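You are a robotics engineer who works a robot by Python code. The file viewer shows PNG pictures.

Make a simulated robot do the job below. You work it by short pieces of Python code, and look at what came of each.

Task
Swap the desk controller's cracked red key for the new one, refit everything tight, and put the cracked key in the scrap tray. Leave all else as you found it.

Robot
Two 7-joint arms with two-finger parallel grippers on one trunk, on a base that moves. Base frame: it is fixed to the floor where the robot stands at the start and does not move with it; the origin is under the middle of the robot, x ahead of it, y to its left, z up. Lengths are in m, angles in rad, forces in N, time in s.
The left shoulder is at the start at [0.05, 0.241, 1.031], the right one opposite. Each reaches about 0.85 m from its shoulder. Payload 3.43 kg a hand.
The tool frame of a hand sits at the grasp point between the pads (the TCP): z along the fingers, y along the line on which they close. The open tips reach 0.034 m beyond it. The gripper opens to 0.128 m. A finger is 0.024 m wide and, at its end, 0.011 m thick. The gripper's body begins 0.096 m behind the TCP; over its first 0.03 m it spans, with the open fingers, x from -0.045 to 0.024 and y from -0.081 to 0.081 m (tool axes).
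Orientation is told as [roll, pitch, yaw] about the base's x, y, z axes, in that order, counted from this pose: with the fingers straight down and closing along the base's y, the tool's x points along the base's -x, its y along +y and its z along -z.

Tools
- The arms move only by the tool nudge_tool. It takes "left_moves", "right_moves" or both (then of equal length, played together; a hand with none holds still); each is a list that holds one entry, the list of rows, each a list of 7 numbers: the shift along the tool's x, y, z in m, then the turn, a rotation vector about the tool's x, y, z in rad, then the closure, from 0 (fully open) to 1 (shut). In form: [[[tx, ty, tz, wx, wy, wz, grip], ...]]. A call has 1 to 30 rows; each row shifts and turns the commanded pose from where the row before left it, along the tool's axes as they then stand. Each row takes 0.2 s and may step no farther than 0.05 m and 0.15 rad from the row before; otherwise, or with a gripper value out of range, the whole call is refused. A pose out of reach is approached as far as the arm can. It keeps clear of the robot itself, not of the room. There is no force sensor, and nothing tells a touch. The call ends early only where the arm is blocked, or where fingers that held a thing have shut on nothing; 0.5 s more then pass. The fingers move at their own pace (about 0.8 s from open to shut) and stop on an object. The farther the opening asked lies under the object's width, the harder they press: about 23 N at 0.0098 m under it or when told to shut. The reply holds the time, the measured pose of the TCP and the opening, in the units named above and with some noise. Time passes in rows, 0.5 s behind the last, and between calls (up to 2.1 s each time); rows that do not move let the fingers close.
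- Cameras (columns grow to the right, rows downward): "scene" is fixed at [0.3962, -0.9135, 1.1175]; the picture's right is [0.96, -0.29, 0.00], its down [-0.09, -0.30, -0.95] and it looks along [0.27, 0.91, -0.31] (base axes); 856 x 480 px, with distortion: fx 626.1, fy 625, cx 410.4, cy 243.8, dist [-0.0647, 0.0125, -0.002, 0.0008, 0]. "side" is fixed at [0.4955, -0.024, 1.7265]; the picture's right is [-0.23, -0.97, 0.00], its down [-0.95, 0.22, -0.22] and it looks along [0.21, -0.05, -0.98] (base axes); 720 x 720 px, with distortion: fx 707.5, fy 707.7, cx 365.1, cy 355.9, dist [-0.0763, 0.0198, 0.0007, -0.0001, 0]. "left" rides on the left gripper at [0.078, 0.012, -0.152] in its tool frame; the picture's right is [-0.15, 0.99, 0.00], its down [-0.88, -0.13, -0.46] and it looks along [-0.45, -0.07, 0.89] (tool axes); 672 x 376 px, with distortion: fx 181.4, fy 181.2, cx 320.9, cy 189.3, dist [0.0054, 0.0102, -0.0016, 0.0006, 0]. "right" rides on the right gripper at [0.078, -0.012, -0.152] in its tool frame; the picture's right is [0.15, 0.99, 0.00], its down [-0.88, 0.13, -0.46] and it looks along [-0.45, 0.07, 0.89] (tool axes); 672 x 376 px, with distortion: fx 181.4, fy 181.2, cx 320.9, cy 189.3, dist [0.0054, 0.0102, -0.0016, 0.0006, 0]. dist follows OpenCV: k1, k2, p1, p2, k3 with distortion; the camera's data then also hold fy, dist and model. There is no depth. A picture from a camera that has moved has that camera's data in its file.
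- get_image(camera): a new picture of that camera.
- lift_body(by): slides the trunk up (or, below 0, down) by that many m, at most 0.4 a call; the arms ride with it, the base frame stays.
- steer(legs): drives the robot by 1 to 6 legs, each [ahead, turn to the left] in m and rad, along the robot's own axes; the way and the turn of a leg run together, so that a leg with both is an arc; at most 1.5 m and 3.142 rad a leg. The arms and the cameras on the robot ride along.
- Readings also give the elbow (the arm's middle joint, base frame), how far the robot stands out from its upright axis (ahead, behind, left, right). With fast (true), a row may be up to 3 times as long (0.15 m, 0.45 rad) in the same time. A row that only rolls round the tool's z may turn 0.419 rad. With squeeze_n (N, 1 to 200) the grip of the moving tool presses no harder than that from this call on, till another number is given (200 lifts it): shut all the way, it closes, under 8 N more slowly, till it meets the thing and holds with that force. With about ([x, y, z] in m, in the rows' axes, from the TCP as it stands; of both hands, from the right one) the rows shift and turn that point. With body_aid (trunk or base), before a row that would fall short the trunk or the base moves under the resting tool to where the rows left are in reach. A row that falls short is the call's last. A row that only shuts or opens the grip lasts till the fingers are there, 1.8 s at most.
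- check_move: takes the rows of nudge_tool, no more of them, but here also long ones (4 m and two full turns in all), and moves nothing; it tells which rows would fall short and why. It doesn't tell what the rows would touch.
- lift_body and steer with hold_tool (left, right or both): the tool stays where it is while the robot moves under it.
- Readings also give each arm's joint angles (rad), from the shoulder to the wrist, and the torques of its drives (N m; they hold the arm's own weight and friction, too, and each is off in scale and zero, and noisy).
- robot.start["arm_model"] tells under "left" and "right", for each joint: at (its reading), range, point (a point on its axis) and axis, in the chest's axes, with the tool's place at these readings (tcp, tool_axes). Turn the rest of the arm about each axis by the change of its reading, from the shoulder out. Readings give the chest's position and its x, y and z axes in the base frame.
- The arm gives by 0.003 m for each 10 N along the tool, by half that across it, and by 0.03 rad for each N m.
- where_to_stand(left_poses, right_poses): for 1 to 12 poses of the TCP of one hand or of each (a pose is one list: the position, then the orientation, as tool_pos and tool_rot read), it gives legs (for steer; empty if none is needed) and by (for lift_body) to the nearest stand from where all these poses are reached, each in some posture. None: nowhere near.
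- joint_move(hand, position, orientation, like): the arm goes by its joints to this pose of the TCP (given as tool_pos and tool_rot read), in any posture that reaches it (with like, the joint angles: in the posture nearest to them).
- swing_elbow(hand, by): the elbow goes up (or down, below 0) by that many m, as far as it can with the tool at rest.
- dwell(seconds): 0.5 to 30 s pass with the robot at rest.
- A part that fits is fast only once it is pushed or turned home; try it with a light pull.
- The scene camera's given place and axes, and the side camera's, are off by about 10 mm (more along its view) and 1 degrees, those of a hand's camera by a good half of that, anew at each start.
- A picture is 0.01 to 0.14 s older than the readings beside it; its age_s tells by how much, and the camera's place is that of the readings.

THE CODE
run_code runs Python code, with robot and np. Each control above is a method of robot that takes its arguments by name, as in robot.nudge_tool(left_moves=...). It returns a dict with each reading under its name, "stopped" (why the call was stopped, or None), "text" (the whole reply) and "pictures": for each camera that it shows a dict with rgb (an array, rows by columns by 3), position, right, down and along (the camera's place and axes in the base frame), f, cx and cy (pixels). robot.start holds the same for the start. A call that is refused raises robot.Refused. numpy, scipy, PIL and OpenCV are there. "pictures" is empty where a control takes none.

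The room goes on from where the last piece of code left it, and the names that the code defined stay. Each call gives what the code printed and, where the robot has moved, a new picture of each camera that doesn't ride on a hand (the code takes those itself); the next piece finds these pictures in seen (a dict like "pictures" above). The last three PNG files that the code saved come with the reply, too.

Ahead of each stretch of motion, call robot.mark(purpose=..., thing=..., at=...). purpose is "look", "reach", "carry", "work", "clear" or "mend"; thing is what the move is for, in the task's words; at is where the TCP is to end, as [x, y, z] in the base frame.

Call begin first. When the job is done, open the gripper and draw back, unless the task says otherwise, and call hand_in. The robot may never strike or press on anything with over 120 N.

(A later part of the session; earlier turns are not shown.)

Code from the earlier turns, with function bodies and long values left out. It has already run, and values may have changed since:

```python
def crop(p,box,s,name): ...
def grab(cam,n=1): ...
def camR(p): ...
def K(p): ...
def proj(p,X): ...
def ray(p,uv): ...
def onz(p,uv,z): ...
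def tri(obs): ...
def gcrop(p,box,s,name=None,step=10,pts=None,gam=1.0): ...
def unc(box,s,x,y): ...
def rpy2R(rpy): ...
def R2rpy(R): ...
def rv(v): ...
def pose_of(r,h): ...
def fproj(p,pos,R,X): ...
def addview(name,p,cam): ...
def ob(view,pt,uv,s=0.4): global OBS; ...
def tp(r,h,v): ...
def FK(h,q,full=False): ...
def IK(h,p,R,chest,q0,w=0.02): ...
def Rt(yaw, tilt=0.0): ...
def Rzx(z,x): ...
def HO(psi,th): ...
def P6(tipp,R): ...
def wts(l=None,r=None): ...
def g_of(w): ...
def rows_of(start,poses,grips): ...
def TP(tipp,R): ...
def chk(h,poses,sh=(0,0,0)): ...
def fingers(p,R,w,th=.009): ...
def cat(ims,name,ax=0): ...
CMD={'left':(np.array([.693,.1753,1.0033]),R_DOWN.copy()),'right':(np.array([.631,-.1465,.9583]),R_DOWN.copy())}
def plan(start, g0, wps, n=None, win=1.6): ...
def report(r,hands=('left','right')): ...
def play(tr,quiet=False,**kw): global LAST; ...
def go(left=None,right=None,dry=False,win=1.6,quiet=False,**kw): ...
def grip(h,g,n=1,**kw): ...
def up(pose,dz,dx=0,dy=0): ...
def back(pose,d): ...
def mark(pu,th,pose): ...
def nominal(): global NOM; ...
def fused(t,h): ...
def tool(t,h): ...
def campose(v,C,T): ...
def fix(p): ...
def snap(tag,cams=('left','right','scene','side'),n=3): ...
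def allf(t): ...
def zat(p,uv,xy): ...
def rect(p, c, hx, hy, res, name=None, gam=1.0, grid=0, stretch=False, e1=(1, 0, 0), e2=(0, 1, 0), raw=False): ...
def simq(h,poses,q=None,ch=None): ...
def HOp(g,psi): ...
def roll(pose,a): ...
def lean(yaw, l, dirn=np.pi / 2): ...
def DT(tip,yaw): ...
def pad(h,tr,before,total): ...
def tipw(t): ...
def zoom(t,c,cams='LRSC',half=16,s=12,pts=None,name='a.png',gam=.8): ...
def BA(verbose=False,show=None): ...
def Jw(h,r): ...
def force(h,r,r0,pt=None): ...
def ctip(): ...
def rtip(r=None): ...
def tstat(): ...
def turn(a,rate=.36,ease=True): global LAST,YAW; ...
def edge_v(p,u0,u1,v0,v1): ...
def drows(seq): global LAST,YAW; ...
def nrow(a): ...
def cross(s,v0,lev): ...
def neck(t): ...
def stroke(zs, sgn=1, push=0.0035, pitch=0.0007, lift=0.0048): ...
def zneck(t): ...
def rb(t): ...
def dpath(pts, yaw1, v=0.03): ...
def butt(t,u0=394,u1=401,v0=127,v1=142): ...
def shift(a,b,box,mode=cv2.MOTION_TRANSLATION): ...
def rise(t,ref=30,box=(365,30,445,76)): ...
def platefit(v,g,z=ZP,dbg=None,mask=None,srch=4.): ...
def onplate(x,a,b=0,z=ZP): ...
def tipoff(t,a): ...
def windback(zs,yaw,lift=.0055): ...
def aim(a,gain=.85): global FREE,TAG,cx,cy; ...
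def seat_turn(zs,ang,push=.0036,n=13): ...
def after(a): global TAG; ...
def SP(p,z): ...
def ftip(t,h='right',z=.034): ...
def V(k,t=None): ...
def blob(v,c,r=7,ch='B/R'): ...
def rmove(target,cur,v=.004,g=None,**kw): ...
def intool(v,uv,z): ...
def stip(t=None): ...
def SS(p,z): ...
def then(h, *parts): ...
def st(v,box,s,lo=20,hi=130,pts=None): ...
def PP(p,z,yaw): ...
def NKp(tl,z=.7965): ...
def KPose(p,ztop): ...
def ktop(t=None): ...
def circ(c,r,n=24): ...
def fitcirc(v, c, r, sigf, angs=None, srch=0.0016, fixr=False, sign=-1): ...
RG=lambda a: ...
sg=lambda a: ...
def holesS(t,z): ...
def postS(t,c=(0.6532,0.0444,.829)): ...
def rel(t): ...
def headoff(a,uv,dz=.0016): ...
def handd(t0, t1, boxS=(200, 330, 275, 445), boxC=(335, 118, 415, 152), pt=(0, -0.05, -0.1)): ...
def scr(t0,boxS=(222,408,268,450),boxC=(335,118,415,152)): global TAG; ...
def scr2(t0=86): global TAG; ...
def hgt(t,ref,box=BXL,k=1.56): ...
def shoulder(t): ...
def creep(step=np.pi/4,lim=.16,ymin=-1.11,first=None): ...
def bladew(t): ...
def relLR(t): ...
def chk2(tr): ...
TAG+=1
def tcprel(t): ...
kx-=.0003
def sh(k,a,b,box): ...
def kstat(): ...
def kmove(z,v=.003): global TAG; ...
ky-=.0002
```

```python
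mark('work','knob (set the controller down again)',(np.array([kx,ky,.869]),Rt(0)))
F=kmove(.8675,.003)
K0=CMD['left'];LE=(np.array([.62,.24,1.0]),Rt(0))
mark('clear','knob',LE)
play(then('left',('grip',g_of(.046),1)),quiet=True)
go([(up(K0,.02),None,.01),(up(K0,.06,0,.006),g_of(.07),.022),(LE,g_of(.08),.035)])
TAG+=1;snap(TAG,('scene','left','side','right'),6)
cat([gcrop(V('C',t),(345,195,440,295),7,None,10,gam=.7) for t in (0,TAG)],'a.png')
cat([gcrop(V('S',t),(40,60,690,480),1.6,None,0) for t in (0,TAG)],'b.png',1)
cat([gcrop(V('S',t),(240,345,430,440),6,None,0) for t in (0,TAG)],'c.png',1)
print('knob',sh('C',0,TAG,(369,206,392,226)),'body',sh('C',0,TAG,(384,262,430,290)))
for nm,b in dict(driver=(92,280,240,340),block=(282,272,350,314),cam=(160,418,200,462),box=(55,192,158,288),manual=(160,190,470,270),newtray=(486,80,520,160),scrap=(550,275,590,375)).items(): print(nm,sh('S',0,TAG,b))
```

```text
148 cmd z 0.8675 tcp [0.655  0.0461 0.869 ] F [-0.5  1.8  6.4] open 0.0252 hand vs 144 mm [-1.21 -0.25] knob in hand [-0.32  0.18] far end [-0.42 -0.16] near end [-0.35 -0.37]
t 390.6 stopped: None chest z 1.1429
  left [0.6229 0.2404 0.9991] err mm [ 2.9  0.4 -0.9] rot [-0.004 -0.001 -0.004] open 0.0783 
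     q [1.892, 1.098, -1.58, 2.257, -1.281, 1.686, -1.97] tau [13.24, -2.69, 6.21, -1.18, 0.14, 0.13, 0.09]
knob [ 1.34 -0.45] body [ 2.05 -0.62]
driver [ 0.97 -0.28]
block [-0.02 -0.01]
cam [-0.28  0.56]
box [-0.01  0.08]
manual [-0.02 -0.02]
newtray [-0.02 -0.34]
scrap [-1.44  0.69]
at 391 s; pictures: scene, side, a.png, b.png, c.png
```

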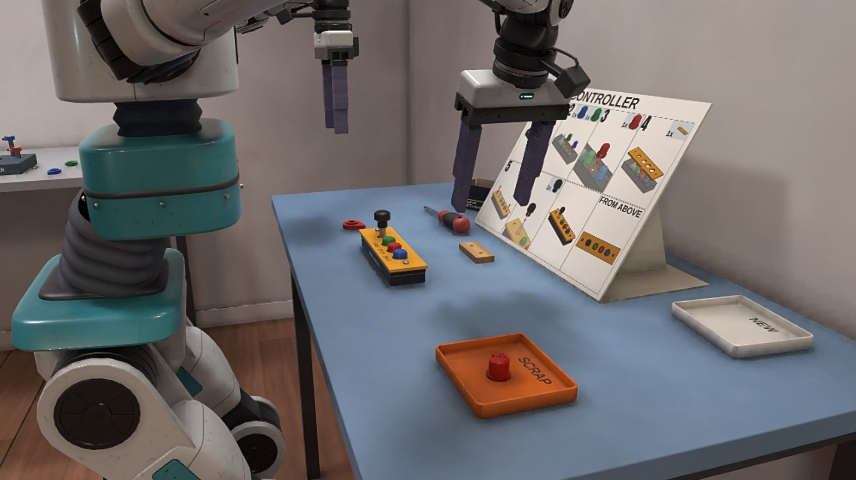

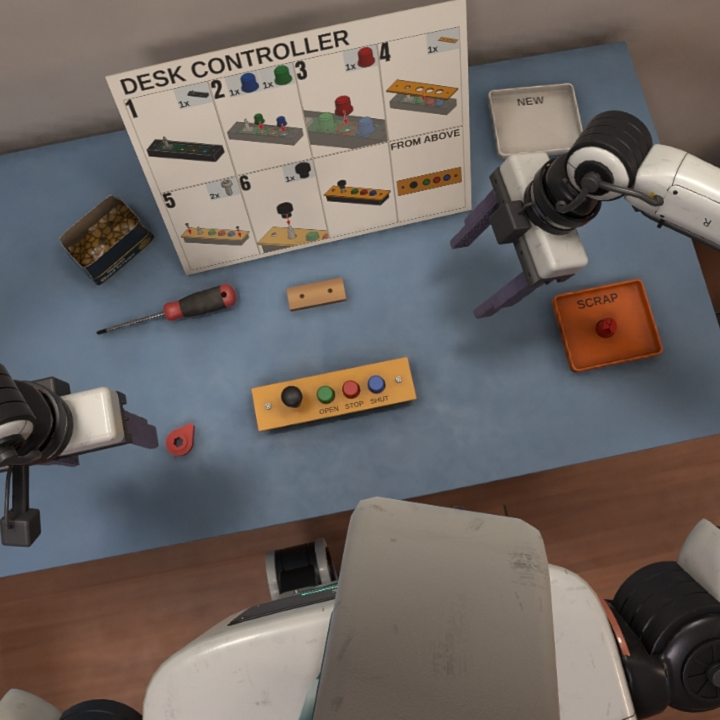

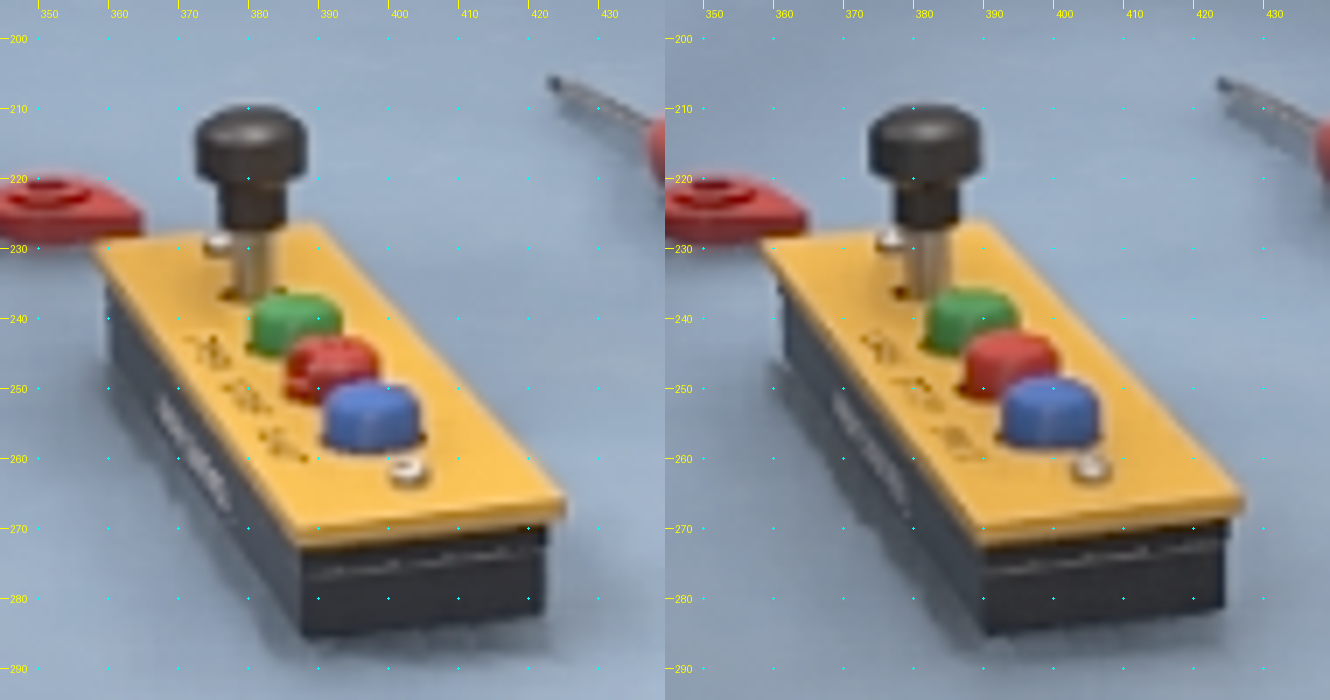

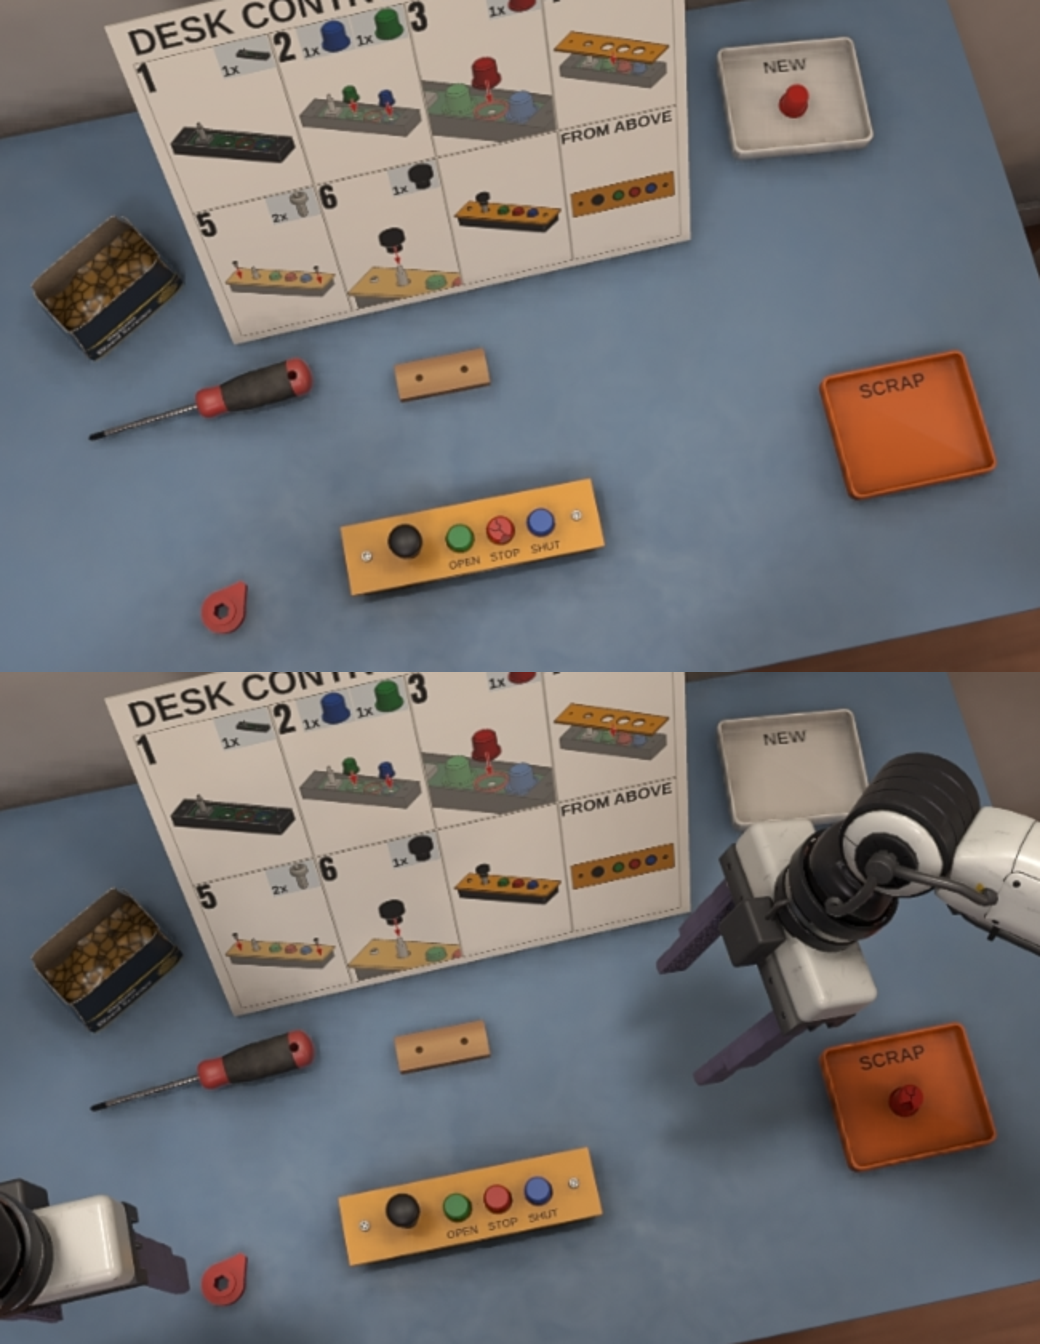

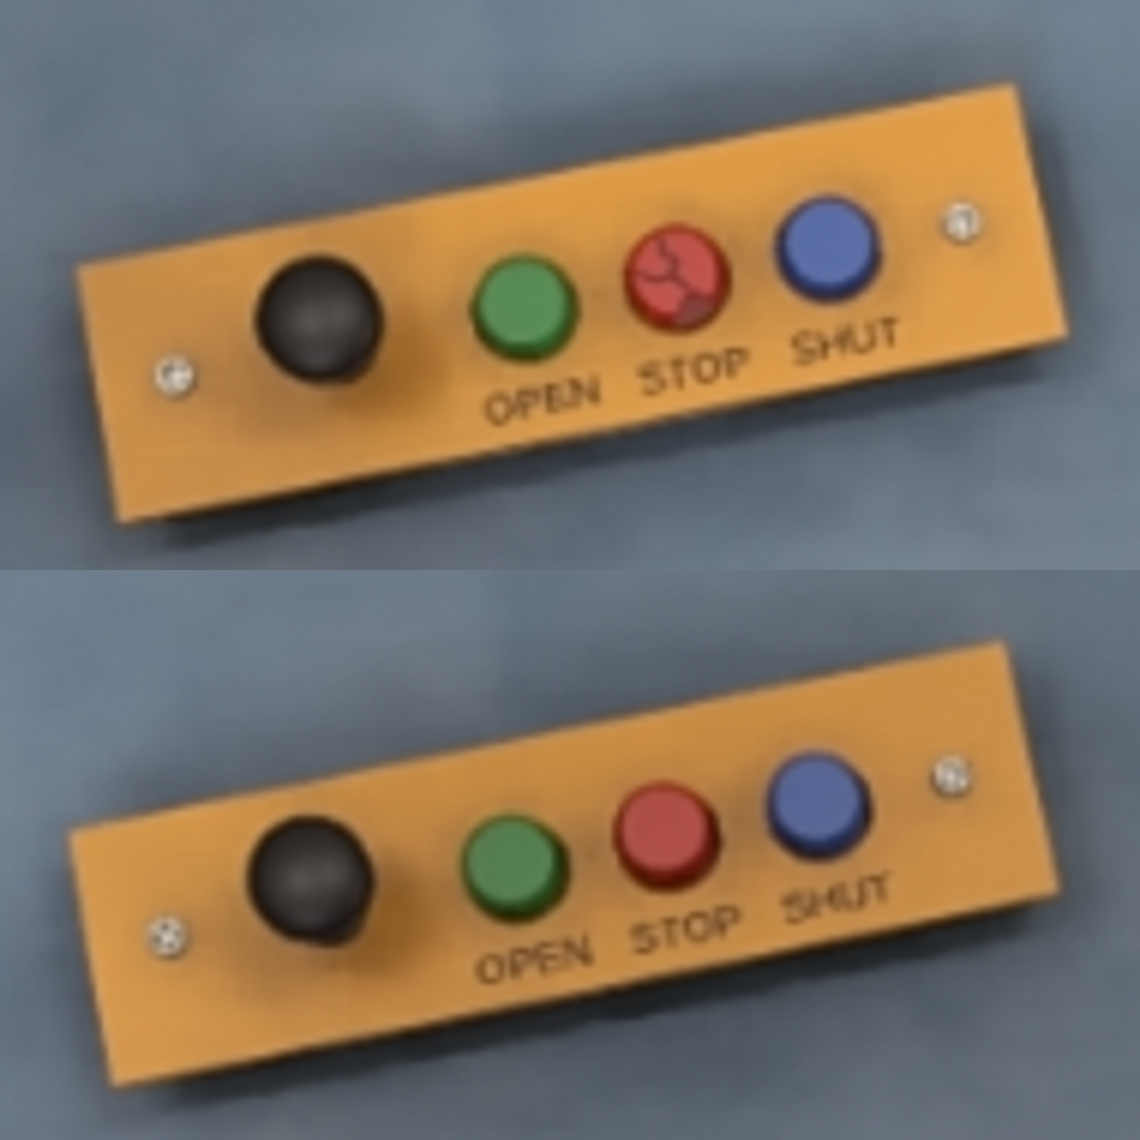

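Request:
hand_in()

```text
Handed in.
```

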